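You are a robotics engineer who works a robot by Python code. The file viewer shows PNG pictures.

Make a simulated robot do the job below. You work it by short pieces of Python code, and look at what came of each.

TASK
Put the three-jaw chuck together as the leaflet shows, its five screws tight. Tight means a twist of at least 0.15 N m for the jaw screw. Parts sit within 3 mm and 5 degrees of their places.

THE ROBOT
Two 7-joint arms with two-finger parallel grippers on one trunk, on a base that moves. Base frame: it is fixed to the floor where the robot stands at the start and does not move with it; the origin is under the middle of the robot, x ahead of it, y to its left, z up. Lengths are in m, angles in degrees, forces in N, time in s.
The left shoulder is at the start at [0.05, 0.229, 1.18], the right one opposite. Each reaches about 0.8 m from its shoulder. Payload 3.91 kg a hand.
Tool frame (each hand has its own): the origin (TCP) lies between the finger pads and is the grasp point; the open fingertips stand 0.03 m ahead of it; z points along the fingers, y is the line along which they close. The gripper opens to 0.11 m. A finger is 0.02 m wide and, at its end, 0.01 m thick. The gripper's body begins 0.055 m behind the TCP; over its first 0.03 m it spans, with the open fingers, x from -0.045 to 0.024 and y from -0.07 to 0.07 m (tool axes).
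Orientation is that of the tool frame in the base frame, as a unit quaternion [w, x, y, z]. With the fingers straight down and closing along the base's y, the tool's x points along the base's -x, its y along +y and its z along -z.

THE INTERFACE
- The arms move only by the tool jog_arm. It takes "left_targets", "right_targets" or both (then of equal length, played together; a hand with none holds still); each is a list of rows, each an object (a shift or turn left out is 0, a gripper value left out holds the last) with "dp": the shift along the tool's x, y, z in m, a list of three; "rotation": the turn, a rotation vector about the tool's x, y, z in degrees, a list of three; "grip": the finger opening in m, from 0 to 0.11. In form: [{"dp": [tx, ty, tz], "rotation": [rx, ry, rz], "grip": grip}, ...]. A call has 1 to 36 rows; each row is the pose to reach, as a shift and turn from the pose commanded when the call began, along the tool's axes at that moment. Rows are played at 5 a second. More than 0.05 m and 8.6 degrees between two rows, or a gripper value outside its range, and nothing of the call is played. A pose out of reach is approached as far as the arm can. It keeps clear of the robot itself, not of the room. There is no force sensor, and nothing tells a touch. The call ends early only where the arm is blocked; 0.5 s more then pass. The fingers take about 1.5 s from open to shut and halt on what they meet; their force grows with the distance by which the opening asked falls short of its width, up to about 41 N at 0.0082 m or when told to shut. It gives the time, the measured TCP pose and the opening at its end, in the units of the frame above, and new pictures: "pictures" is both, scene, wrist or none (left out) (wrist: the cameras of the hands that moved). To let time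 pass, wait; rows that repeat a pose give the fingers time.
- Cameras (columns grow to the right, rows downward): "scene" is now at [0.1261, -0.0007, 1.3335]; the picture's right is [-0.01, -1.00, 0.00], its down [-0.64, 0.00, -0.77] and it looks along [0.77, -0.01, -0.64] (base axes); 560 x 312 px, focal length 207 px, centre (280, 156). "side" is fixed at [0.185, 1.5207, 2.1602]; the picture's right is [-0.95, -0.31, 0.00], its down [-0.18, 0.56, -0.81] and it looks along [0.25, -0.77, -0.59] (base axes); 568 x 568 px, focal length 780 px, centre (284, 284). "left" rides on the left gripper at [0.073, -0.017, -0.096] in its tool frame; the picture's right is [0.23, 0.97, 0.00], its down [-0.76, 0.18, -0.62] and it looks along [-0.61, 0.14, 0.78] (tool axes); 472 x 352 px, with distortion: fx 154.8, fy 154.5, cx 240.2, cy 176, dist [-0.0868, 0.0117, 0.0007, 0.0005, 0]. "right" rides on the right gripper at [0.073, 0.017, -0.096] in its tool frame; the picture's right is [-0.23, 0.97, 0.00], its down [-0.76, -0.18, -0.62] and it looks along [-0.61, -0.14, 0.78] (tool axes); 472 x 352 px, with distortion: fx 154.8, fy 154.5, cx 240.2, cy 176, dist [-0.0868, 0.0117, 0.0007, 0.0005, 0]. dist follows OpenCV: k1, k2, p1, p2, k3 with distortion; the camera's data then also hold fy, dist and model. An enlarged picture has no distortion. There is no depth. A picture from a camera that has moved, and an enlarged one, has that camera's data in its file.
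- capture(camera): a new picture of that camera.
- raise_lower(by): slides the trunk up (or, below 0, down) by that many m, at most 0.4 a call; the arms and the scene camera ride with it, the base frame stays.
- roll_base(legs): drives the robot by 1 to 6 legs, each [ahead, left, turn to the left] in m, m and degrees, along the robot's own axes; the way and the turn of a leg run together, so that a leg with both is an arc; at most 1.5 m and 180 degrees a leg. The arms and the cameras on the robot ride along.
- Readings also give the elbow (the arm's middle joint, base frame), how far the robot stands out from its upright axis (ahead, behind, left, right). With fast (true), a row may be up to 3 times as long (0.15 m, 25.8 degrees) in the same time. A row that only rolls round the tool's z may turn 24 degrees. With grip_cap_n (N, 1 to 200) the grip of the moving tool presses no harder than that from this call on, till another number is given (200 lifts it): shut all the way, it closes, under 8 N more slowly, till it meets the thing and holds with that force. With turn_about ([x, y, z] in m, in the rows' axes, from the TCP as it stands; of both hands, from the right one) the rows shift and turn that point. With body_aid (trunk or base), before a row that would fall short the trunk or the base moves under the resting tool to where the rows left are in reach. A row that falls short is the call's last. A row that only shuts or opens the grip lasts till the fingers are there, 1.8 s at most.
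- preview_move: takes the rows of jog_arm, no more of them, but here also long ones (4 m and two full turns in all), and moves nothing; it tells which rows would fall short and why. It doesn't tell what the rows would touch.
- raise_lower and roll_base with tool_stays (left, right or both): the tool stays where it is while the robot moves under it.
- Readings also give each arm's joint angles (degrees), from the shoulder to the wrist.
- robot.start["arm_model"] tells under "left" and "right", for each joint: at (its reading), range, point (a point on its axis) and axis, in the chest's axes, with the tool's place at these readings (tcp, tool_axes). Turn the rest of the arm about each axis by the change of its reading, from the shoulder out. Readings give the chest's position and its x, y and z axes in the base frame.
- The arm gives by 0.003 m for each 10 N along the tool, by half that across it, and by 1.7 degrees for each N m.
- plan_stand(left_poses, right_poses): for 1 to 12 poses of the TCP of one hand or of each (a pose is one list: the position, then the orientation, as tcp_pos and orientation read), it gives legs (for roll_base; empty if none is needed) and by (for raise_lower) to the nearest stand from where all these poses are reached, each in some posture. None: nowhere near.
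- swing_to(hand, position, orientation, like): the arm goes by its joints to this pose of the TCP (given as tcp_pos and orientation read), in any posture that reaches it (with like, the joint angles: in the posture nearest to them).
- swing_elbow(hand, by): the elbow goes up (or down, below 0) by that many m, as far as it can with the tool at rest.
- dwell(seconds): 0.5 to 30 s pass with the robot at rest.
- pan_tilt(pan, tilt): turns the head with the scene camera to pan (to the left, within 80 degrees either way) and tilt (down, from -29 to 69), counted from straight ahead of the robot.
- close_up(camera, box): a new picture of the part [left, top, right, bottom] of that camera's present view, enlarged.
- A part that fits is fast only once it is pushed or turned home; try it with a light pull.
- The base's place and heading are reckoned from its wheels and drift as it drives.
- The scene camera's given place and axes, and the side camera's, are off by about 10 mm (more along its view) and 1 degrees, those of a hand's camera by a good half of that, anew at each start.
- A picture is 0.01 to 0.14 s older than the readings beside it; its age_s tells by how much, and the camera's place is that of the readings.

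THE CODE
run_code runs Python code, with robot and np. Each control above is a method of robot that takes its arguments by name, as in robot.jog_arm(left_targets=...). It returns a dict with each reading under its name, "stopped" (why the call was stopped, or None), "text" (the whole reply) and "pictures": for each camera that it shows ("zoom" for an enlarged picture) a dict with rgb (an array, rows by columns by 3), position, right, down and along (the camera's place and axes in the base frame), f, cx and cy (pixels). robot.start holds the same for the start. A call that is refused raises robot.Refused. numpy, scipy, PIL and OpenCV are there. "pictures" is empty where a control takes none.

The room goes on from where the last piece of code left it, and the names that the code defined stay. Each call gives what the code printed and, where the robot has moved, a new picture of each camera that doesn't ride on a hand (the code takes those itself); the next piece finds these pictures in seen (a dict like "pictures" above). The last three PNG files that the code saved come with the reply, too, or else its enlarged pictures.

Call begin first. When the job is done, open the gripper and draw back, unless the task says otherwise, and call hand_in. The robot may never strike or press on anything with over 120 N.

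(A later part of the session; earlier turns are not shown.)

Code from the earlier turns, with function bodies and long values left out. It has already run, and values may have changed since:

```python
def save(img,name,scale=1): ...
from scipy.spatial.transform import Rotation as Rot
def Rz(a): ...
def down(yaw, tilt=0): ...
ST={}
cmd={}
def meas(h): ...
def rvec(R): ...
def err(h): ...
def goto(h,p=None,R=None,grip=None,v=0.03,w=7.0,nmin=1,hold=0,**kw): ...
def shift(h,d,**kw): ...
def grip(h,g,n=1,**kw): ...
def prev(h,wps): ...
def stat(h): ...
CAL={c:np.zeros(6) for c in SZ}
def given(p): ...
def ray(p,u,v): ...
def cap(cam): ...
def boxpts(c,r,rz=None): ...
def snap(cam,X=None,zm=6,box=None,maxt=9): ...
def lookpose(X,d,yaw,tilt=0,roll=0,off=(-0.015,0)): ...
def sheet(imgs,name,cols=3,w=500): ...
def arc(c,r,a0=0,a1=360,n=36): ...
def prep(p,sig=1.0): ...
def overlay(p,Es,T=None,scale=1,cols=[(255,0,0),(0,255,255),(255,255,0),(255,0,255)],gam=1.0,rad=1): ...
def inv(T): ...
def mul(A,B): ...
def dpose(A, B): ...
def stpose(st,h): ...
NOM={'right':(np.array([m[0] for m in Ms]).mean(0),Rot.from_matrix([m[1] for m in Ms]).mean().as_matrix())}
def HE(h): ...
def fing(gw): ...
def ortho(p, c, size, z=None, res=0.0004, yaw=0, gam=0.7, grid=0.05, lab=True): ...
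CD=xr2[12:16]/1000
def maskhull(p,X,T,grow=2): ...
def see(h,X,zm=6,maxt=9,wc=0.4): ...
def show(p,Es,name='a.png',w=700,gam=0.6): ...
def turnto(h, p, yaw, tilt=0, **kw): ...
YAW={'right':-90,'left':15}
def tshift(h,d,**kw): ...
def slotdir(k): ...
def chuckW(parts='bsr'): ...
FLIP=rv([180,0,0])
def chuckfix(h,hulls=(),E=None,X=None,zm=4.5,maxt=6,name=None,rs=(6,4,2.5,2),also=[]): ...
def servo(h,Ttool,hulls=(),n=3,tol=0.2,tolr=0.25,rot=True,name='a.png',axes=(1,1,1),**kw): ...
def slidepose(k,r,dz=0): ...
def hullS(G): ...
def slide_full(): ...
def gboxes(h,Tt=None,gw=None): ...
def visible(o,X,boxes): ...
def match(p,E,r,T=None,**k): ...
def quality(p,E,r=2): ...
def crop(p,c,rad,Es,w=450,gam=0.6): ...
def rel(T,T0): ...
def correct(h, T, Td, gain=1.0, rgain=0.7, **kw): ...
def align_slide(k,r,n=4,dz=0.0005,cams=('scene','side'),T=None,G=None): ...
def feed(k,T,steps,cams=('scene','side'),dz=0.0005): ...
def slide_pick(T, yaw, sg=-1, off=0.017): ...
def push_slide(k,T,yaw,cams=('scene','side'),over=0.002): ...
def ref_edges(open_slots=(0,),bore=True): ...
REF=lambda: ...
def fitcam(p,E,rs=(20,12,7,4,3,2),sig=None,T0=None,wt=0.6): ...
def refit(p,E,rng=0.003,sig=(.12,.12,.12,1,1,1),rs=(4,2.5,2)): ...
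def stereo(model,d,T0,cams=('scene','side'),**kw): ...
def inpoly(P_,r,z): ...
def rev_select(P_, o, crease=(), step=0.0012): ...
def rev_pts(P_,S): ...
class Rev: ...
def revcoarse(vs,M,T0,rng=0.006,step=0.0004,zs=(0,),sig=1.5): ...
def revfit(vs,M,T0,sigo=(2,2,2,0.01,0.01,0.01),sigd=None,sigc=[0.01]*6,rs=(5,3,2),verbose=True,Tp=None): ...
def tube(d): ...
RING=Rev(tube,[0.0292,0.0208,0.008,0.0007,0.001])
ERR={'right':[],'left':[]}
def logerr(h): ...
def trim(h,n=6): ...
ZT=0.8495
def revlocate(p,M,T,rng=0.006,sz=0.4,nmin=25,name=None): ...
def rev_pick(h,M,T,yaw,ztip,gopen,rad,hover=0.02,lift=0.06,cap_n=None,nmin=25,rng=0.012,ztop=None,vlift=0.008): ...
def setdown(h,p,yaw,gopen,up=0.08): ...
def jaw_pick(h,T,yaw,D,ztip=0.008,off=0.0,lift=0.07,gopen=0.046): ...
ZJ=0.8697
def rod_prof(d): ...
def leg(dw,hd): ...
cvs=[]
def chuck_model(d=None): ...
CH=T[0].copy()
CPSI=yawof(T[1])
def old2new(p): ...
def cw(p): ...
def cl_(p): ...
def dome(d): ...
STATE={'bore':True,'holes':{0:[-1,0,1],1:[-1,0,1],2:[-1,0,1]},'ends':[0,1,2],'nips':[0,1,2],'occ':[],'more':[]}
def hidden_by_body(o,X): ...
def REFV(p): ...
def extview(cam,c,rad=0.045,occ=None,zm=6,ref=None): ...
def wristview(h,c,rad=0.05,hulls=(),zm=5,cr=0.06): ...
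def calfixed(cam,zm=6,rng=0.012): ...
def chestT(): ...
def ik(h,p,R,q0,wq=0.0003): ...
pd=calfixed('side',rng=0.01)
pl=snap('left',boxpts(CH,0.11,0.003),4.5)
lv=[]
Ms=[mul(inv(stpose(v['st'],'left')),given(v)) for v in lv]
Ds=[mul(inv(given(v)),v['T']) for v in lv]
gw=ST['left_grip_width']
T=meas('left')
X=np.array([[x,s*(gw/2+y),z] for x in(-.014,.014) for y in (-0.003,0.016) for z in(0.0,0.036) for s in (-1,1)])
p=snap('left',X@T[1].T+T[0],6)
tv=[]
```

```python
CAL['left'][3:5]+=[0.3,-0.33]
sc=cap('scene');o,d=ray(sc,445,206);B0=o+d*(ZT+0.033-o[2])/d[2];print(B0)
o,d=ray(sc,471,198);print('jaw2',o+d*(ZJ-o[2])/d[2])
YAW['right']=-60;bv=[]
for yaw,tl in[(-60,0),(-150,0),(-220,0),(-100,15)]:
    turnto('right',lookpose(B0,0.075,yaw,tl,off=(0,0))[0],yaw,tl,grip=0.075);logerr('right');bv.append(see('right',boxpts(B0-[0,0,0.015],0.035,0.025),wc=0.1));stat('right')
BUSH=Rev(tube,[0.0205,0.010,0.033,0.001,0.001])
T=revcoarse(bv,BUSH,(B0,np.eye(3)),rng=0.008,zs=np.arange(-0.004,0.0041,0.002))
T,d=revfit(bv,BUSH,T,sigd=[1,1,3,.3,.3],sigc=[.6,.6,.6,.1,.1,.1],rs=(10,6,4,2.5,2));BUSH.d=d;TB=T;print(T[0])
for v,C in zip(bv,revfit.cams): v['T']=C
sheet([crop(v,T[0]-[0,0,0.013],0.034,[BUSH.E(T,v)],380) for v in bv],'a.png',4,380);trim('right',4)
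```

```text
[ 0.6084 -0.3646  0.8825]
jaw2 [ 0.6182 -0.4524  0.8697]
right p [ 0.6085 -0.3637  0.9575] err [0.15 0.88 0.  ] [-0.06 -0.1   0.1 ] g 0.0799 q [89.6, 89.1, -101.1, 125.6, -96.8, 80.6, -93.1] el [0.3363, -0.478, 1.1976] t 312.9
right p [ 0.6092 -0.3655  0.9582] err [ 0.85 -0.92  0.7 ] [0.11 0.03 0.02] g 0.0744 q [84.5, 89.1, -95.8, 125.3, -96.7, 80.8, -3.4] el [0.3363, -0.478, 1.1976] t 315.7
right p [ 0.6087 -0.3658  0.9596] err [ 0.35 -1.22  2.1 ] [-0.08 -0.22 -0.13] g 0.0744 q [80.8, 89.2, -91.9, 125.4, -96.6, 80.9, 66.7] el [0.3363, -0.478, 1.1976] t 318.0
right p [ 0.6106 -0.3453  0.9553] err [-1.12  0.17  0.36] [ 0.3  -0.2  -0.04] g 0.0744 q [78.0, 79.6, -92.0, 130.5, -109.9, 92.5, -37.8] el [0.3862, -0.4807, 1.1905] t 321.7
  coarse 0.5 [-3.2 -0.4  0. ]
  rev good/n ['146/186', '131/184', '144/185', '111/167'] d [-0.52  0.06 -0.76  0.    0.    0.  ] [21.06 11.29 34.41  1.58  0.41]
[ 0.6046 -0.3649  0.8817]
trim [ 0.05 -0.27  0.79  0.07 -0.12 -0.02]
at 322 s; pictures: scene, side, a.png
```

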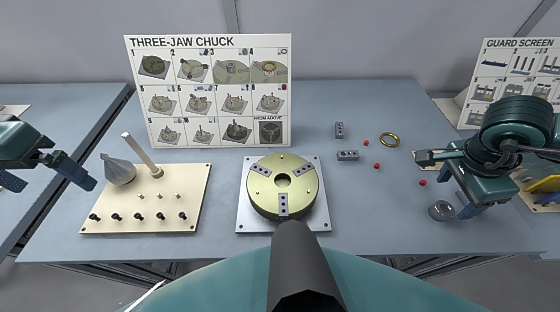

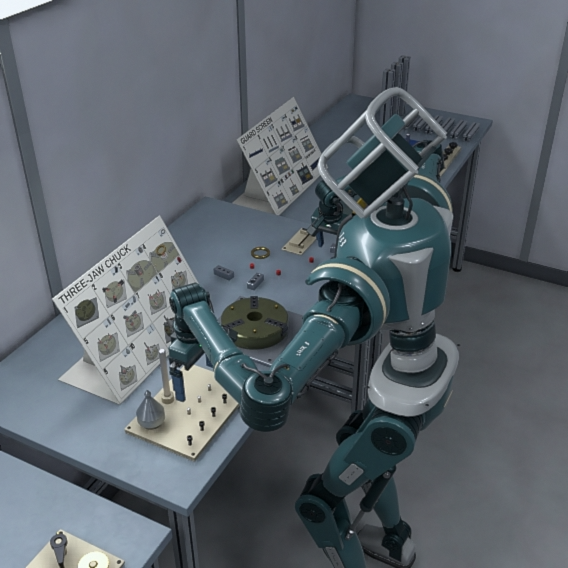

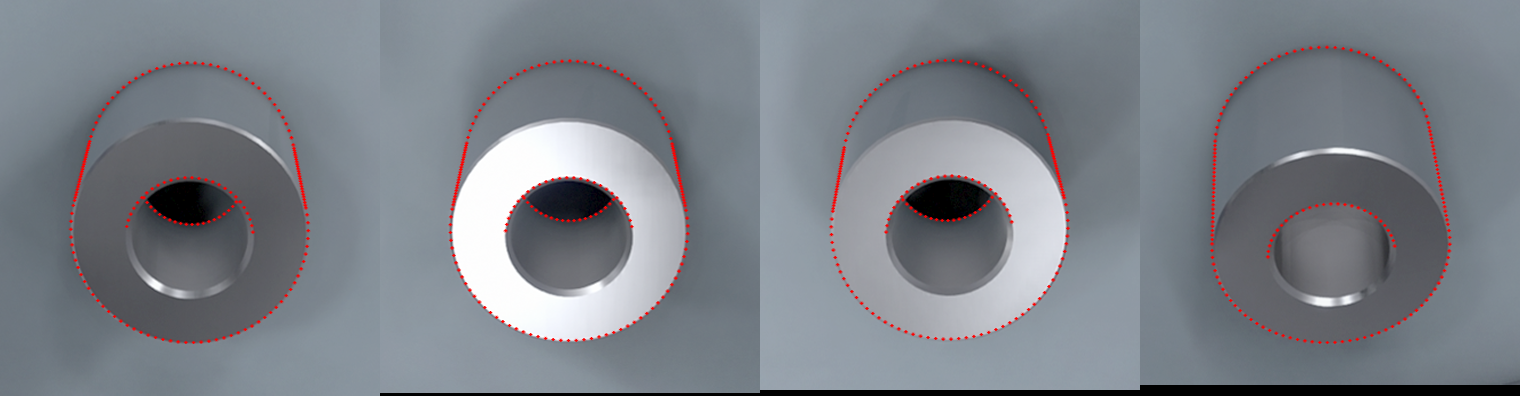

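```python
BUSH=Rev(tube,[0.0209,0.0103,0.0325,0.001,0.001],crease=(4,5))
for v in bv: v['T']=mul(v['tool'],HE('right'))
T,d=revfit(bv,BUSH,TB,sigd=[.5,.5,2,.3,.3],sigc=[.6,.6,.6,.1,.1,.1],rs=(6,4,2.5,2));BUSH.d=d;TB=T;print(T[0])
turnto('right',TB[0]+[0,0,0.075],-80)
G,T=rev_pick('right',BUSH,(np.r_[TB[0][:2],ZT+d[2]],np.eye(3)),-80,ZT+d[2]-0.012,0.066,0.03,cap_n=200,nmin=50,rng=0.006,lift=0.11)
GB=G;print(G[0])
```

```text
rev good/n ['258/330', '261/329', '255/329', '226/313'] d [ 0.18 -0.18  0.42  0.    0.    0.  ] [20.99 10.24 31.99  0.52  1.02]
[ 0.6048 -0.3651  0.8822]
  coarse 0.67 [ 0.  -0.8  0. ]
  rev good/n ['125/328'] d [-0.05  0.24  0.    0.    0.    0.  ] 
  coarse 0.61 [1.  0.2 0. ]
  rev good/n ['158/323'] d [-0.18  0.03  0.    0.    0.    0.  ] 
in tool [ 0.71  0.62 17.77] world [ 0.6056 -0.3654  0.8815]
grip 0.041
right p [ 0.606  -0.3673  1.0086] err [ 0.74 -2.45 -0.89] [0.24 0.1  0.14] g 0.041 q [79.8, 90.8, -81.3, 126.7, -90.6, 88.7, -74.3] el [0.3283, -0.4783, 1.2079] t 330.5
[0.     0.     0.0178]
at 331 s; pictures: scene, side, a.png
```

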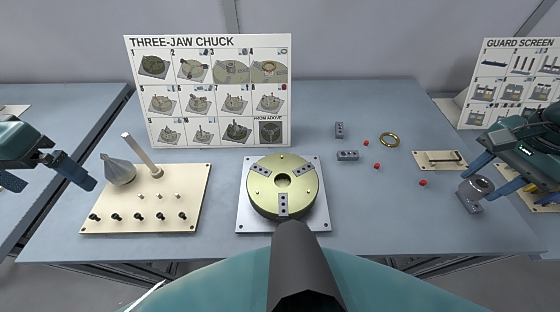

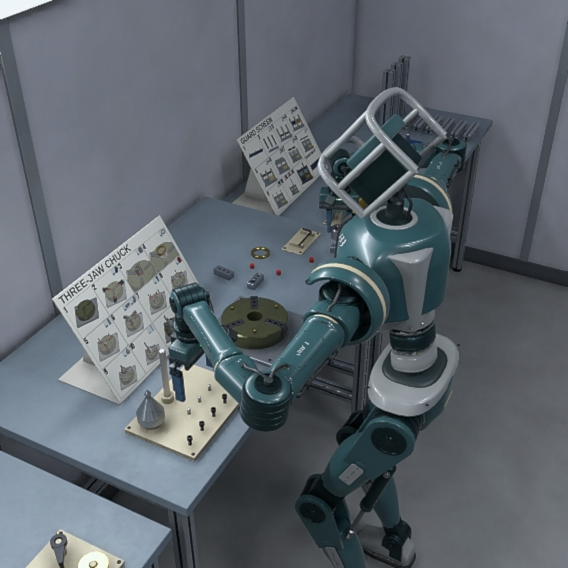

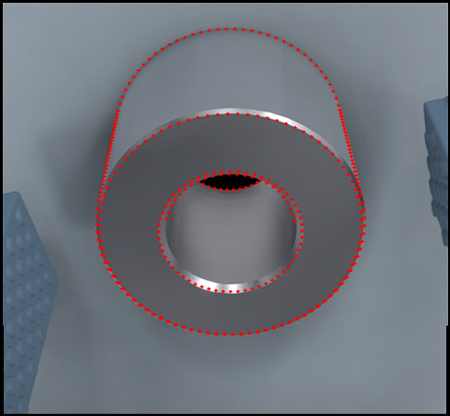

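```python
def cylhull(G,r,z0,z1):
    a=np.linspace(0,2*np.pi,20,endpoint=False);return np.array([[r*np.cos(t),r*np.sin(t),z] for t in a for z in(z0,z1)])@G[1].T+G[0]
def upright(T):
    z=T[1][:,2];ax=np.cross([0,0,1],z);s=np.linalg.norm(ax)
    return T[0],(Rot.from_rotvec(ax/s*np.arctan2(s,z[2])).as_matrix() if s>1e-9 else np.eye(3))
def revpose(h,M,G,hull,cams,rad=0.035,sigo=(.8,.8,.8,.5,.5,.01),name='a.png',zc=-0.015,w=450,T0=None,rs=(5,3,2),obs=None):
    T=mul(meas(h),G) if T0 is None else T0;c=T[0]+T[1]@[0,0,zc];vs=[]
    if h in cams:
        pw=wristview(h,c,rad+0.01,hulls=[hull]);vs.append(pw)
        if T0 is None: T=mul(pw['tool'],G)
        revpose.tool=pw['tool']
    box=(T,np.array([-1,-1,0])*M.d[0]*0.8+[0,0,-M.h],np.array([1,1,0])*M.d[0]*0.8)
    for cam in cams:
        if cam==h: continue
        if cam in('left','right'):
            STATE['occ'].append(box)
            try: p=obsview(cam,c,rad)
            finally: STATE['occ'].pop()
            p['occ']=gboxes(h)+STATE['occ']
        else:
            p=extview(cam,c,rad,occ=[box]);p['occ']=gboxes('right')+gboxes('left')+STATE['occ']
        vs.append(p)
    T0=upright(T);T,_=revfit(vs,M,T0,sigo=sigo,rs=rs)
    if name: sheet([crop(v,c,rad,[REFV(v),M.E(T,v)],w) for v in vs],name,len(vs),w)
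    revpose.vs=vs;return T
def axis_at(T,z): 
    a=T[1][:,2];return T[0]+a*(z-T[0][2])/a[2]
def tiltof(T): return np.degrees(T[1][:2,2])
def report(T,L,tgt):
    b=T[0]-T[1][:,2]*L;print('  tip-tgt',np.round((b-tgt)*1000,2),'tilt',np.round(tiltof(T),2));return b-tgt
BUSH.h=0.032;GB=(np.array([0,0,0.018]),FLIP);hb=cylhull(GB,0.0215,-0.033,0)
turnto('right',[*CH[:2],1.01],-70);turnto('right',CH+[0,0,0.032+0.018+0.003],-70,v=0.015);stat('right')
T=revpose('right',BUSH,GB,hb,('right','scene','side'));e=report(T,0.032,CH);print(rel(T,revpose.tool))
```

```text
right p [ 0.7392 -0.0083  0.9538] err [-0.66  1.5  -1.18] [ 0.19 -0.13  0.27] g 0.041 q [81.2, 17.5, -91.2, 103.0, -99.2, 88.0, -34.5] el [0.6459, -0.2958, 1.1558] t 334.8
  wrist ref n=68 med=0.35 [ 0.32 -0.41 -1.43  0.13 -0.08  0.17]
  rev good/n ['197/323', '76/320', '195/280'] d [-0.16  0.71  1.48 -0.03 -0.09  0.  ] 
  tip-tgt [0.28 0.39 3.05] tilt [-0.17 -0.1 ]
[  0.72   0.1   16.52 102.97 147.53  -0.05]
at 335 s; pictures: scene, side, a.png
```

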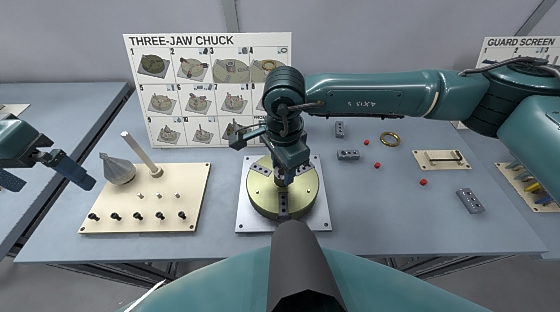

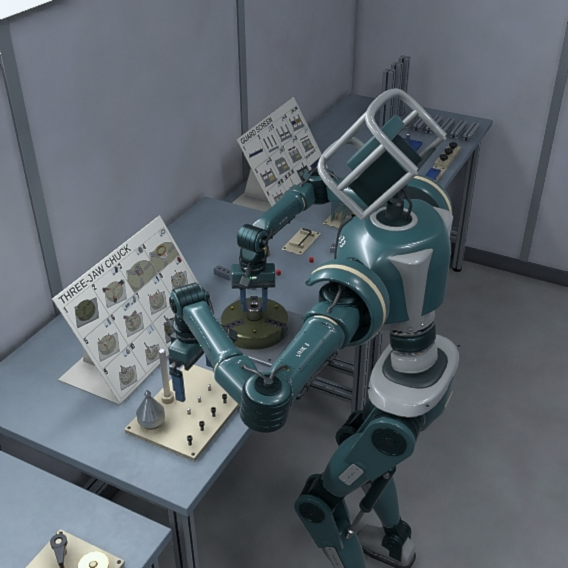

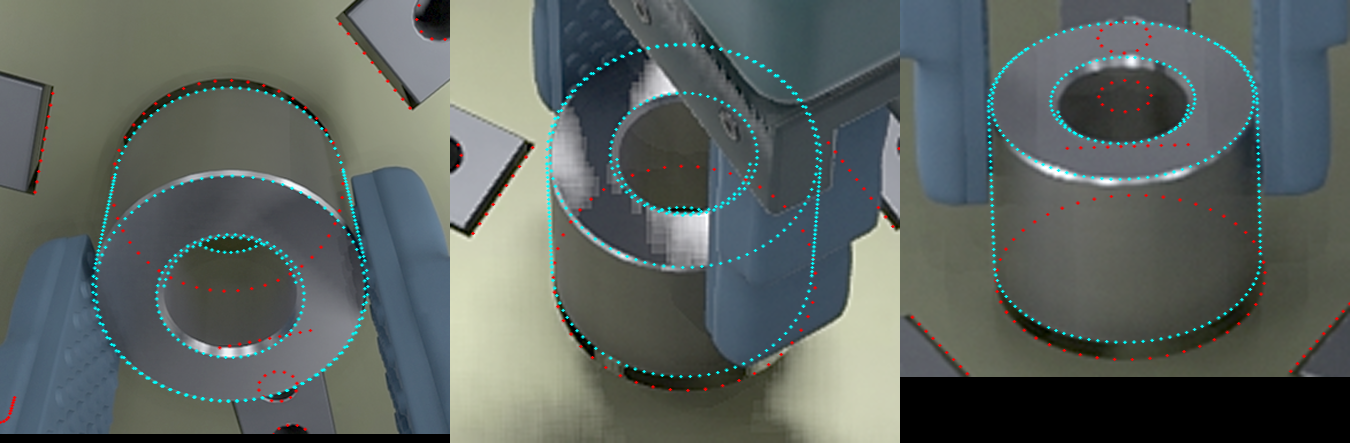

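```python
def wristview(h,c,rad=0.05,hulls=(),zm=5,cr=0.09):
    p=see(h,np.vstack([boxpts(c,rad,0.004),boxpts(CH,cr,0.001)]),zm,maxt=9)
    q=dict(p);q['_v']=p['_v'].copy()
    for H_ in hulls: maskhull(q,H_,HE(h),3)
    T,d,n,e=refit(q,REFV(p));p['T']=T;p['tool']=mul(T,inv(HE(h)));p['occ']=list(STATE['occ'])
    print('  wrist ref n=%d med=%.2f'%(n,e),np.round(dpose(cmd[h],p['tool']),2));return p
GB=(np.array([0.0005,0,0.017]),FLIP)
shift('right',[-e[0],-e[1],-0.002],hold=1)
T=revpose('right',BUSH,GB,hb,('right','scene','side'),name=None);e=report(T,0.032,CH)
shift('right',[-e[0]*0.7,-e[1]*0.7,-0.005],v=0.0015,hold=1);stat('right')
T=revpose('right',BUSH,GB,hb,('right','scene','side'));e=report(T,0.032,CH)
```

```text
wrist ref n=297 med=0.43 [ 0.66 -1.18 -0.35  0.08 -0.05  0.12]
  rev good/n ['198/323', '117/320', '191/280'] d [-0.    0.09  0.19 -0.06 -0.04  0.  ] 
  tip-tgt [ 0.27 -0.97  1.84] tilt [-0.09 -0.02]
right p [ 0.7395 -0.0101  0.9489] err [ 0.11 -0.59  0.92] [ 0.19 -0.13  0.11] g 0.041 q [80.6, 17.5, -91.6, 102.8, -99.7, 87.5, -34.6] el [0.645, -0.2969, 1.154] t 336.4
  wrist ref n=291 med=0.46 [ 0.79 -0.93  0.3   0.09  0.    0.16]
  rev good/n ['182/323', '104/320', '173/281'] d [ 0.    0.1   0.24 -0.25  0.13  0.  ] 
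  tip-tgt [ 0.08 -0.14 -2.46] tilt [0.13 0.16]
at 336 s; pictures: scene, side, a.png
```

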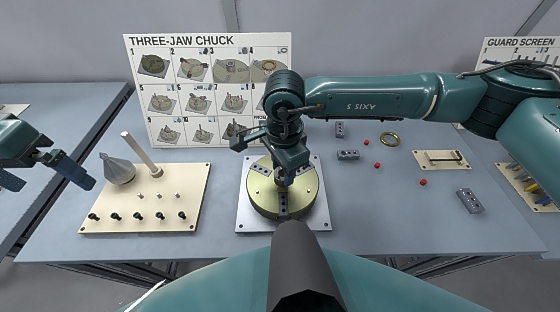

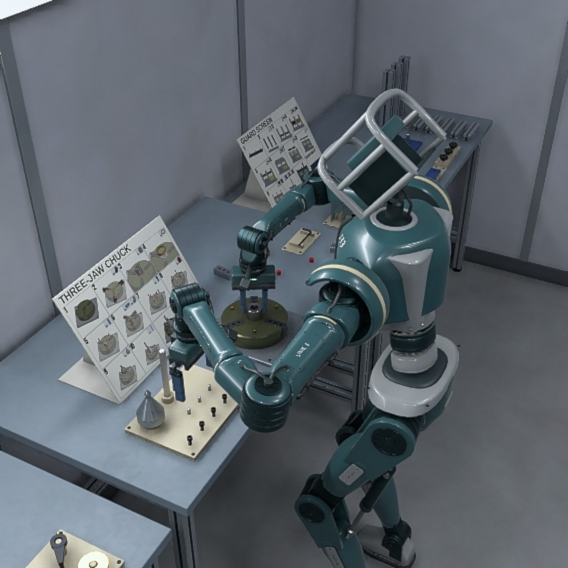

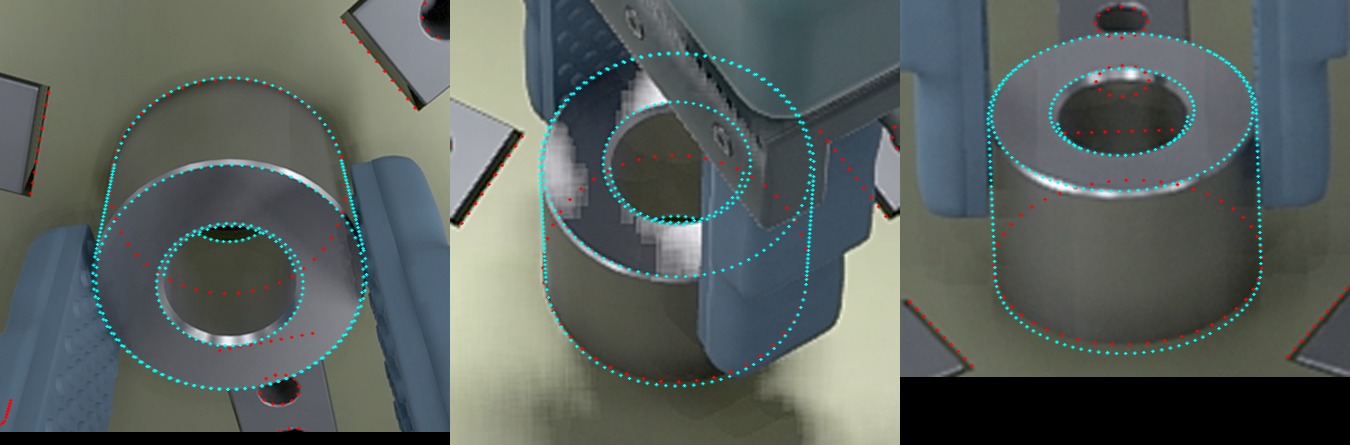

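```python
def descend(h,total,step=0.003,maxlag=2.5,v=0.0015,base=None):
    base=err(h)[0][2] if base is None else base;done=0;lags=[]
    while done<total-1e-6:
        s=min(step,total-done);shift(h,[0,0,-s],v=v,hold=1);done+=s;lags.append(round(float(err(h)[0][2]-base),1))
        if lags[-1]>maxlag: break
    print('descend %.1f lags'%(done*1000),lags);return done,lags[-1]
d_,lag=descend('right',0.0145,base=0)
if lag<2.5:
    grip('right',0.052,2);shift('right',[0,0,0.03],v=0.01,hold=1)
    BUSH.zmin=-0.007
    T=revpose('right',BUSH,GB,hb[:3]+[0,0,-0.02],('right','scene','side'),T0=(CH+[0,0,0.0085],np.eye(3)),zc=0,sigo=(.5,.5,3,.3,.3,.01),rs=(12,8,5,3,2));print(cl_(T[0]),tiltof(T))
```

```text
descend 14.5 lags [1.3, -0.1, -0.2, -0.5, -0.1]
  wrist ref n=329 med=0.32 [-0.95 -0.77  0.3   0.1  -0.06  0.12]
  rev good/n ['184/235', '111/231', '155/199'] d [ 0.04 -0.09 -0.38  0.05  0.13  0.  ] 
[ 0.06 -0.08  8.12] [ 0.1313 -0.045 ]
at 342 s; pictures: scene, side, a.png
```

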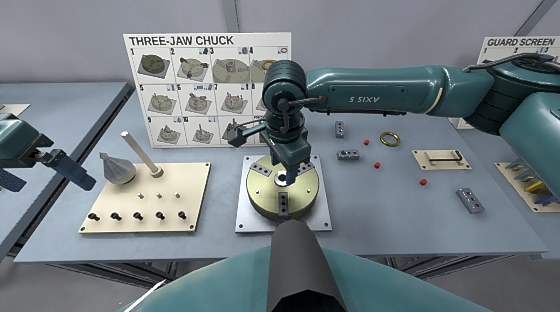

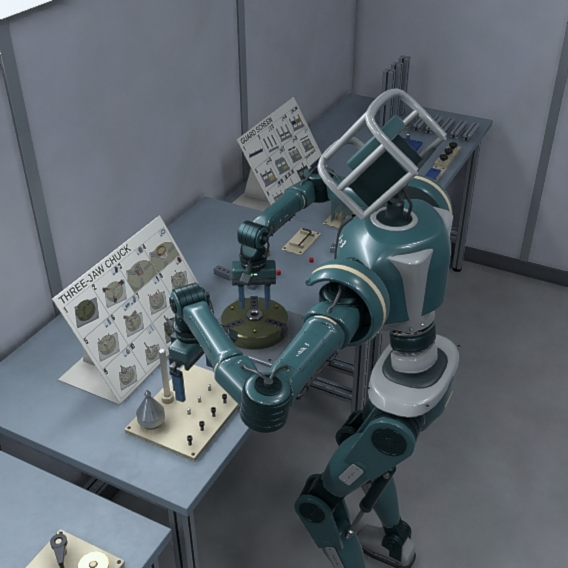

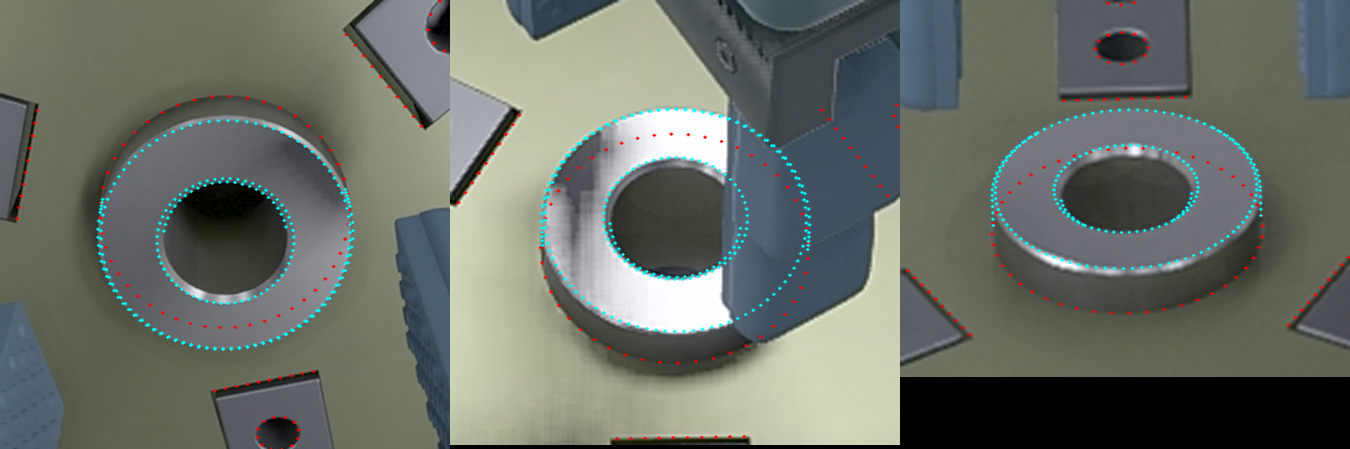

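```python
def press(h,ztouch,depth=0.006,step=0.002,maxlag=5.5,up=0.03,xy=None):
    p=cmd[h][0].copy()
    if xy is not None: p[:2]=xy[:2];goto(h,p)
    p[2]=ztouch+0.03+0.002;goto(h,p,v=0.008,hold=1)
    d,l=descend(h,depth+0.002,step,maxlag,base=0);print('  tip z at press',round((meas(h)[0][2]-0.03-CH[2])*1000,1))
    if up: shift(h,[0,0,up],v=0.01,hold=1)
grip('right',0.021,2);press('right',CH[2]+0.008)
v=cvs[0];sheet([crop(v,CH,0.03,[arc(CH-[0,0,0.024],CD[0],n=60)],400)],'b.png',1,400)
T=revpose('right',BUSH,GB,hb[:3]+[0,0,-0.02],('right','scene','side'),T0=(CH+[0,0,0.008],np.eye(3)),zc=0,sigo=(.5,.5,3,.3,.3,.01),name=None);print(cl_(T[0]),tiltof(T));TBUSH=T
STATE['bore']=False
turnto('right',[*CH[:2],0.99],-70)
G,T=rev_pick('right',RING,(old2new([0.85,-0.37,ZT+0.0085]),np.eye(3)),-70,ZT+0.002,0.082,0.032,cap_n=200,lift=0.10)
```

```text
descend 8.0 lags [0.3, 1.9, 3.9, 5.9]
  tip z at press 7.9
  wrist ref n=335 med=0.36 [-0.08 -0.25  0.47  0.1  -0.03  0.1 ]
  rev good/n ['136/235', '110/231', '150/199'] d [-0.01 -0.15  0.   -0.11  0.01  0.  ] 
[ 0.02 -0.15  8.  ] [0.0114 0.1141]
  coarse 0.64 [1.2 0.4 0. ]
  rev good/n ['174/188'] d [ 0.08 -0.19  0.    0.    0.    0.  ] 
  coarse 0.62 [-0.2 -0.6  0. ]
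  rev good/n ['164/188'] d [0.13 0.08 0.   0.   0.   0.  ] 
in tool [-0.84  0.15 23.43] world [ 0.8486 -0.3752  0.858 ]
grip 0.0577
right p [ 0.8482 -0.3775  0.9794] err [-0.94 -2.11 -2.1 ] [ 0.25 -0.04 -0.05] g 0.0572 q [83.5, 46.6, -86.0, 68.4, -93.7, 87.7, -98.4] el [0.552, -0.413, 1.1815] t 358.7
at 359 s; pictures: scene, side, b.png, a.png
```

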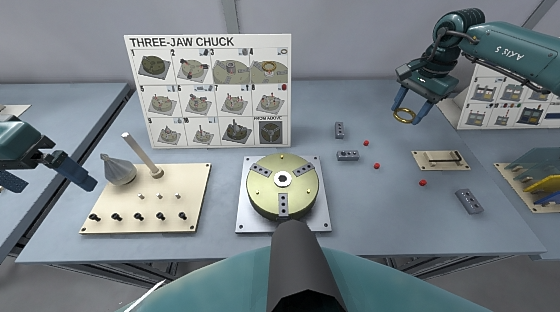

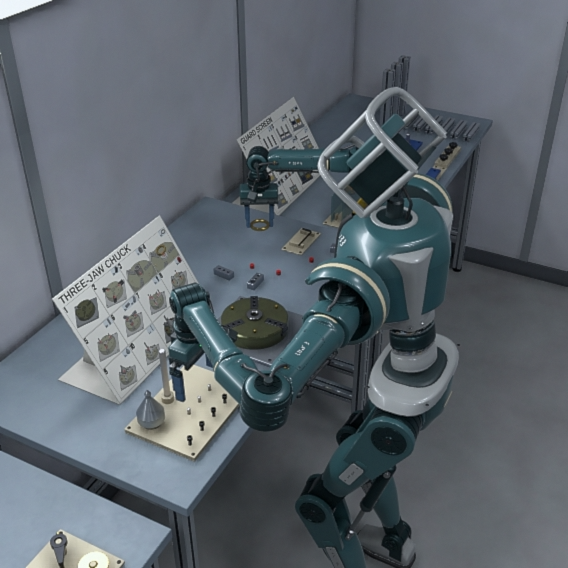

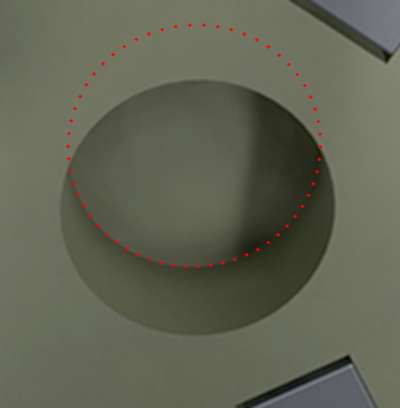

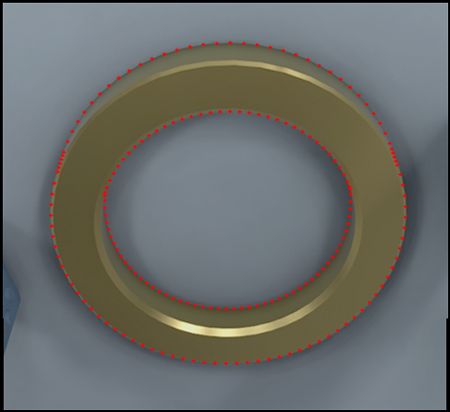

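```python
RING.h=0.0083;GR=(np.array([0,0,0.0235]),FLIP);hr=cylhull(GR,0.030,-0.009,0)
turnto('right',[0.78,-0.15,0.985],-70);turnto('right',[*CH[:2],0.985],-70);turnto('right',CH+[0,0,0.008+0.0085+0.0235+0.004],-70,v=0.015);stat('right')
T=revpose('right',RING,GR,hr,('right','scene','side'),rad=0.04,zc=-0.005,sigo=(1,1,1,2,2,.01),rs=(8,5,3,2));e=report(T,0.0083,TBUSH[0])
```

```text
right p [ 0.7415 -0.0098  0.9457] err [ 1.64  0.   -0.28] [ 0.16  0.03 -0.05] g 0.0575 q [80.5, 17.5, -92.0, 102.4, -99.8, 87.1, -34.9] el [0.6439, -0.2968, 1.152] t 363.3
  wrist ref n=284 med=0.48 [ 1.56 -0.99  0.2   0.09  0.01  0.08]
  rev good/n ['144/189', '61/188', '153/188'] d [-0.25  0.57  0.65  0.13  0.11  0.  ] 
  tip-tgt [ 1.29 -0.2   5.05] tilt [ 0.12 -0.22]
at 363 s; pictures: scene, side, a.png
```

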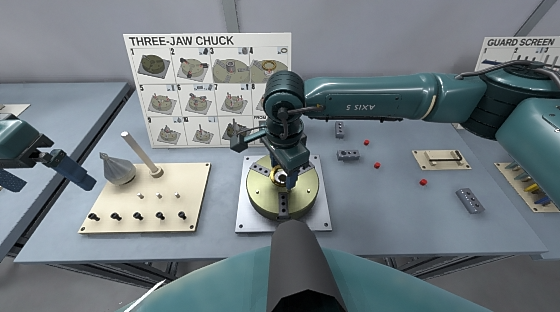

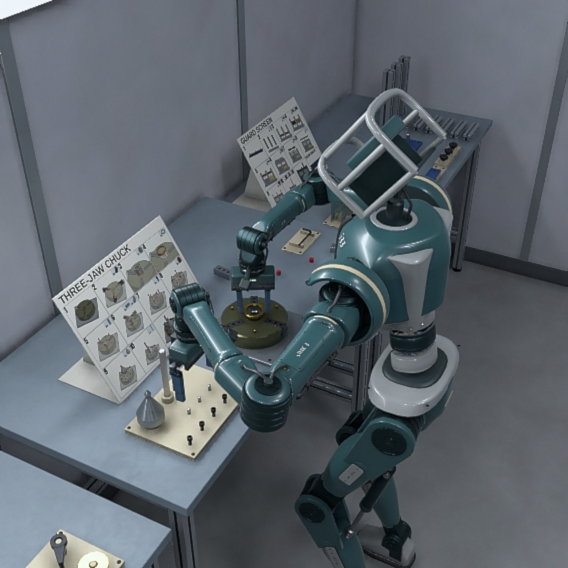

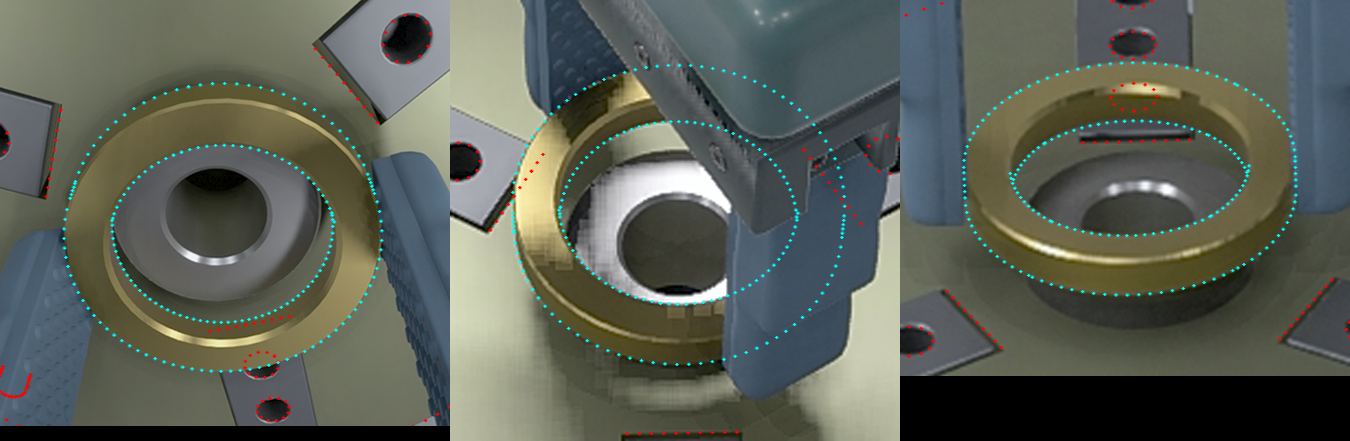

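```python
shift('right',[-e[0],-e[1],-0.003],hold=1)
T=revpose('right',RING,GR,hr,('right','side'),rad=0.04,zc=-0.005,sigo=(1,1,1,1,1,.01),name=None);e=report(T,0.0083,TBUSH[0])
shift('right',[-e[0]*.7,-e[1]*.7,0],hold=1)
d_,lag=descend('right',e[2]+0.008+0.001,base=0,maxlag=3)
T=revpose('right',RING,GR,hr,('right','side'),rad=0.04,zc=-0.005,sigo=(1,1,2,1,1,.01),rs=(8,5,3,2),name=None);e=report(T,0.0083,CH)
if e[2]<0.0015:
    grip('right',0.068,2);shift('right',[0,0,0.015],v=0.008);grip('right',0.044,2);press('right',CH[2]+0.008)
    T=revpose('right',RING,GR,hr[:3]+[0,0,-0.02],('right','scene','side'),T0=(CH+[0,0,0.0083],np.eye(3)),rad=0.04,zc=-0.005,sigo=(1,1,2,1,1,.01));print(cl_(T[0]),tiltof(T))
```

```text
wrist ref n=279 med=0.40 [ 1.47 -1.19  0.34  0.08 -0.05  0.02]
  rev good/n ['150/189', '153/188'] d [-0.26  0.56  0.64  0.15  0.03  0.  ] 
  tip-tgt [-0.05 -0.21  2.18] tilt [-0.02 -0.22]
descend 11.2 lags [-0.1, 0.1, 0.9, 1.8]
  wrist ref n=249 med=0.43 [ 0.72 -0.82  1.49  0.11 -0.16  0.03]
  rev good/n ['78/188', '97/188'] d [ 0.06 -0.01  0.18 -0.02  0.27  0.  ] 
  tip-tgt [-0.42 -0.42 -0.3 ] tilt [ 0.11 -0.09]
descend 8.0 lags [1.0, 2.5, 4.9, 6.9]
  tip z at press 8.9
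  wrist ref n=295 med=0.32 [ 0.49 -0.92  0.2   0.05 -0.04  0.01]
  rev good/n ['65/189', '79/188', '125/188'] d [-0.52 -0.31 -0.5   0.74 -0.44  0.  ] 
[-0.46 -0.39  7.8 ] [-0.4373 -0.7443]
at 374 s; pictures: scene, side, a.png
```

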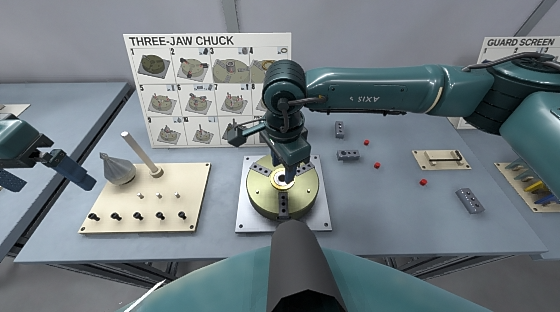

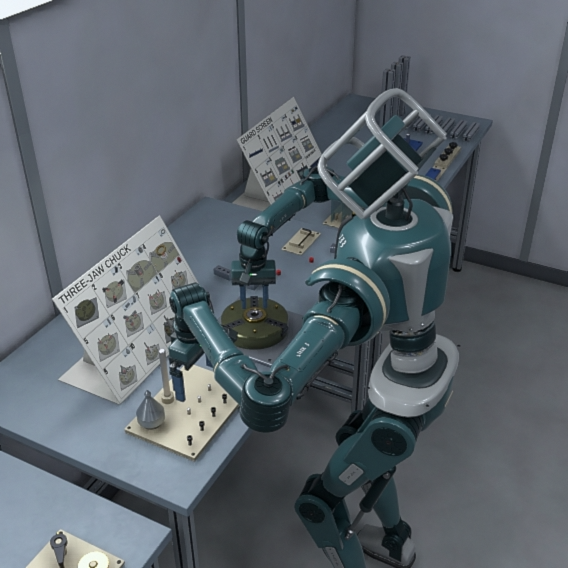

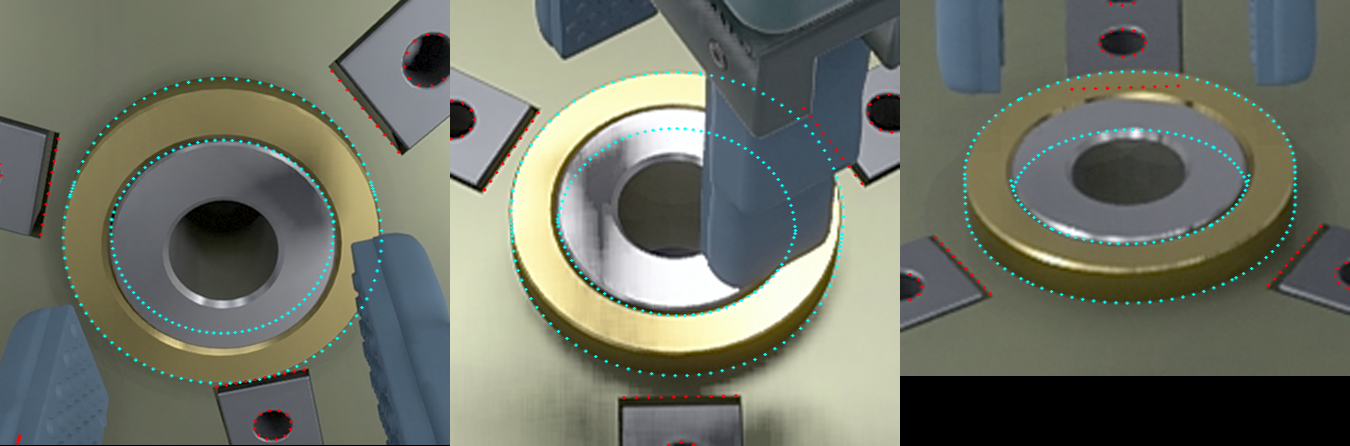

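```python
def ringref(p):
    E=arc(TBUSH[0],0.01126,n=24);return E
STATE['occ'].append(((CH,Rz(CPSI)),np.array([-.021,-.021,0.0005]),np.array([.021,.021,.0075])))
STATE['occ'].append(((CH,Rz(CPSI+45)),np.array([-.021,-.021,0.0005]),np.array([.021,.021,.0075])))
turnto('right',[*CH[:2],1.0],-70);turnto('right',[0.70,-0.30,1.03],-60,grip=0.046)
pv=[]
for p_ in [[0.735,0.36,0.955],[0.715,0.26,0.945],[0.765,0.25,0.945]]:
    turnto('left',p_,-10,grip=0.11);logerr('left');pv.append(see('left',np.vstack([boxpts([0.78,0.34,0.87],0.012),boxpts([0.765,0.25,0.87],0.012),boxpts([0.72,0.33,0.88],0.014),boxpts([0.707,0.23,0.88],0.014)]),6,maxt=12,wc=0.2));stat('left')
save(pv[1]['rgb'],'a.png',1200/pv[1]['rgb'].shape[1]);print([v['rgb'].shape for v in pv])
```

```text
left p [0.7342 0.3597 0.9532] err [-0.8 -0.3 -1.8] [-0.11  0.01  0.02] g 0.1101 q [79.6, 86.7, -93.7, 127.1, -99.0, 79.2, -138.7] el [0.5324, 0.5761, 1.2008] t 379.0
left p [0.7135 0.2602 0.9449] err [-1.5  0.2 -0.1] [-0.12 -0.1   0.02] g 0.1101 q [76.9, 69.7, -93.9, 132.4, -104.3, 81.2, -115.9] el [0.614, 0.5362, 1.182] t 380.4
left p [0.7655 0.2495 0.9449] err [ 0.5 -0.5 -0.1] [-0.11  0.01  0.02] g 0.1101 q [77.7, 63.8, -92.0, 121.7, -101.3, 81.9, -121.1] el [0.6416, 0.5191, 1.1807] t 381.1
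[(517, 805, 3), (460, 702, 3), (617, 856, 3)]
at 381 s; pictures: scene, side, a.png
```

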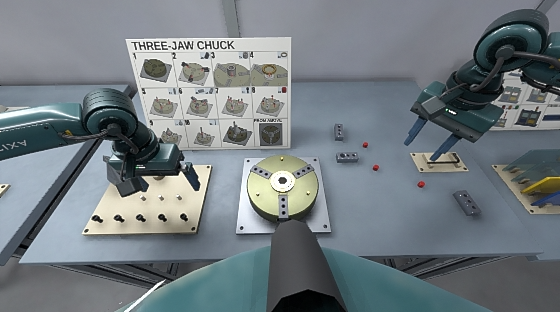

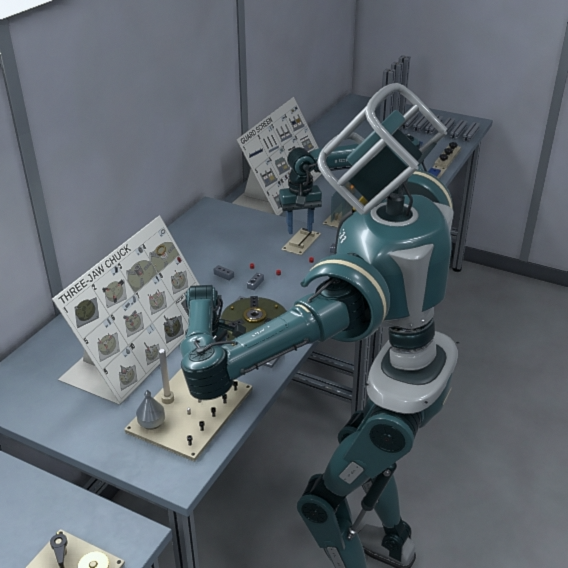

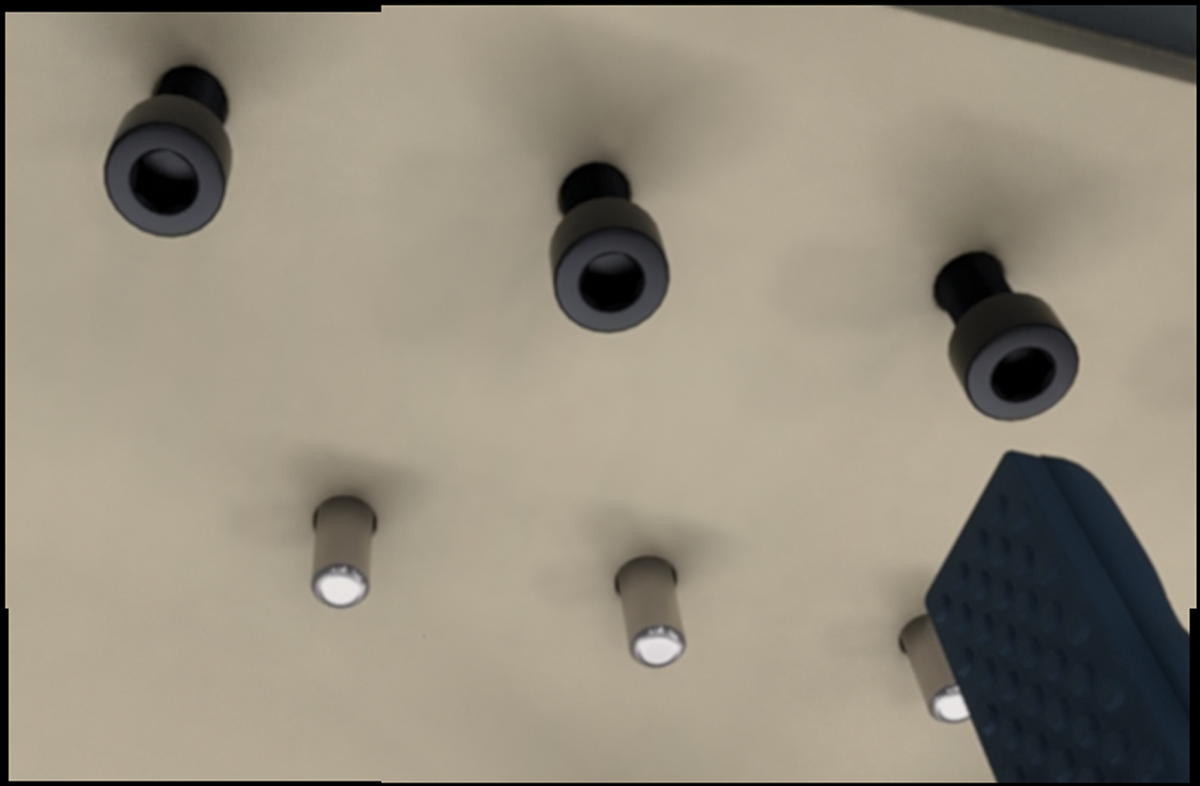

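```python
def pin_prof(d):
    r,h,c=d;return [(0,-h),(r-c,-h),(r,-h+c),(r,-c),(r-c,0),(0,0)]
def screw_prof(d):
    rh,hh,rs,L,c=d
    return [(0,-hh-L),(rs-0.0008,-hh-L),(rs,-hh-L+0.0008),(rs,-hh),(rh,-hh),(rh,-c),(rh-c,0),(0,0)]
PIN=Rev(pin_prof,[0.0039,0.024,0.0008],step=0.0007,zmin=-0.013)
SCR=Rev(screw_prof,[0.0064,0.008,0.0039,0.03,0.0006],step=0.0007,zmin=-0.02)
vs=pv+tv;PINS=[];SCRS=[]
for p0 in [(0.766,0.2495),(0.774,0.2945),(0.782,0.339)]:
    T=revcoarse(vs,PIN,(np.array([*p0,0.876]),np.eye(3)),rng=0.004,zs=np.arange(-.004,.0041,.001))
    T,d=revfit(vs,PIN,T,sigd=[.5,.01,.3],sigc=[.5,.5,.5,.1,.1,.1]);PINS.append(T);print(T[0])
for i in range(5):
    T=revcoarse(vs,SCR,(np.array([0.707+0.0088*i,0.231+0.0495*i,0.885]),np.eye(3)),rng=0.004,zs=np.arange(-.005,.0051,.001))
    T,d=revfit(vs,SCR,T,sigd=[.5,1,.5,.01,.3],sigc=[.5,.5,.5,.1,.1,.1]);SCRS.append(T);print(T[0])
v=pv[1];show(v,[PIN.E(T,v) for T in PINS]+[SCR.E(T,v) for T in SCRS],w=900,gam=0.8)
for nm,uv in{'pinbase':(345,521),'scrbase':(595,191)}.items():
    s=1200/v['rgb'].shape[1];o,dd=ray(v,uv[0]/s,uv[1]/s);P0=(PINS[0] if nm=='pinbase' else SCRS[1])[0];t=((P0-o)[:2]@dd[:2])/(dd[:2]@dd[:2]);print(nm,o+t*dd)
```

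```text
coarse 0.42 [-2.   1.2  3. ]
  rev good/n ['0/46', '43/46', '38/46', '28/46', '33/46'] d [ 0.24 -0.18 -0.55  0.    0.    0.  ] [ 3.93 24.    0.81]
[0.7642 0.2505 0.8784]
  coarse 0.55 [-2.4  0.   4. ]
  rev good/n ['35/46', '44/46', '41/46', '28/46', '28/46'] d [ 0.1   0.13 -0.54  0.    0.    0.  ] [ 3.91 24.    0.81]
[0.7717 0.2946 0.8795]
  coarse 0.49 [-2.4 -0.4  3. ]
  rev good/n ['36/46', '19/46', '33/46', '29/46', '29/45'] d [0.05 0.05 0.08 0.   0.   0.  ] [ 3.91 24.    0.8 ]
[0.7797 0.3387 0.8791]
  coarse 0.81 [-2.4 -0.4  3. ]
  rev good/n ['83/86', '76/78', '63/78', '74/78', '81/84'] d [-0.49  0.59  1.58  0.    0.    0.  ] [ 6.26  8.25  3.79 30.    0.54]
[0.7041 0.2312 0.8896]
  coarse 0.77 [-2.4 -0.4  0. ]
  rev good/n ['35/84', '81/82', '72/80', '74/80', '20/80'] d [-0.05 -0.06  0.92  0.    0.    0.  ] [ 6.33  9.02  4.36 30.    0.49]
[0.7133 0.28   0.8859]
  coarse 0.78 [-2.8 -1.2  1. ]
  rev good/n ['78/78', '84/86', '79/82', '72/78', '73/78'] d [ 0.25 -0.27  1.96  0.    0.    0.  ] [ 6.32  8.53  3.86 30.    0.51]
[0.722  0.3285 0.888 ]
  coarse 0.37 [-1.6 -1.6  3. ]
  rev good/n ['0/79', '0/88', '0/87', '79/81', '72/77'] d [-0.28 -0.22  0.51  0.    0.    0.  ] [ 6.22  8.86  4.17 30.    0.51]
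[0.7315 0.3777 0.8885]
  coarse 0.37 [-2.4 -2.4  5. ]
  rev good/n ['0/83', '0/89', '0/89', '84/85', '68/77'] d [-0.04 -0.3  -0.09  0.    0.    0.  ] [ 6.19  8.49  3.73 30.    0.56]
[0.7398 0.4263 0.8899]
pinbase [0.7642 0.2509 0.862 ]
scrbase [0.7132 0.2805 0.8607]
at 381 s; pictures: a.png
```

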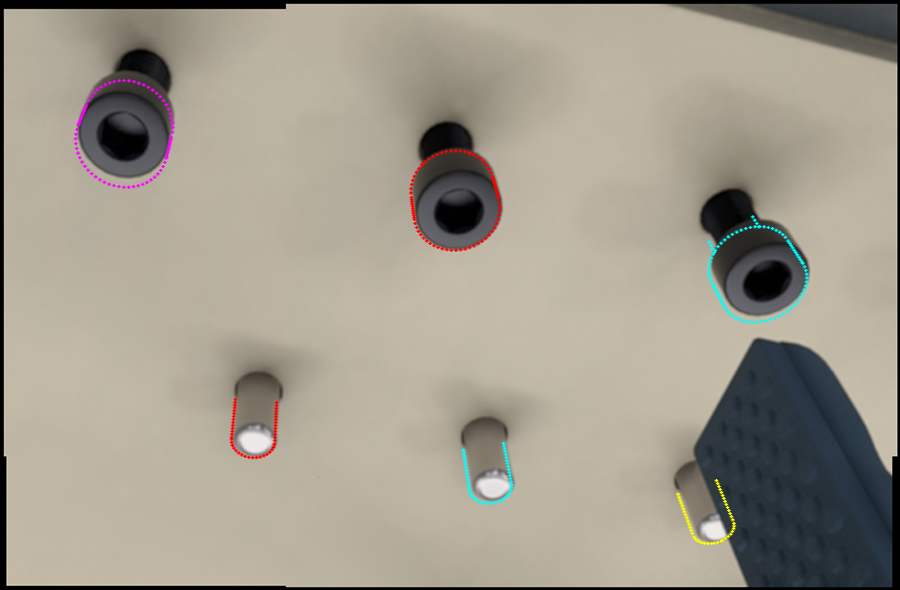

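```python
ZP=0.8788;PIN.d[0]=0.00392;PIN.zmin=-0.013
G,T=rev_pick('left',PIN,(np.r_[PINS[0][0][:2],ZP],np.eye(3)),-10,ZP-0.008,0.028,0.008,cap_n=200,nmin=20,rng=0.004,lift=0.085,vlift=0.004)
GP=G
turnto('left',[0.72,0.12,0.99],10);turnto('left',[0.72,0.10,0.99],80)
T=mul(meas('left'),GP);c=T[0]-[0,0,0.012]
p1=see('left',boxpts(c,0.02,0.02));p2=extview('scene',c,0.03,ref=False);p3=extview('side',c,0.03)
PIN.zmin=-9
sheet([crop(v,c,0.025,[PIN.E(T,v)],450) for v in(p1,p2,p3)],'b.png',3,450)
```

```text
coarse 0.6 [-0.8 -0.8  0. ]
  rev good/n ['30/46'] d [ 0.02 -0.08  0.    0.    0.    0.  ] 
  coarse 0.53 [-0.6  1.   0. ]
  rev good/n ['25/46'] d [ 0.21 -0.2   0.    0.    0.    0.  ] 
in tool [ 0.7   0.89 22.23] world [0.7631 0.2504 0.8788]
grip 0.0062
left p [0.7633 0.25   0.9867] err [ 0.37 -0.64  0.9 ] [-0.11  0.01  0.02] g 0.0062 q [83.6, 65.2, -90.3, 124.1, -95.5, 86.4, -120.8] el [0.6374, 0.5219, 1.1966] t 389.2
at 393 s; pictures: scene, side, a.png, b.png
```

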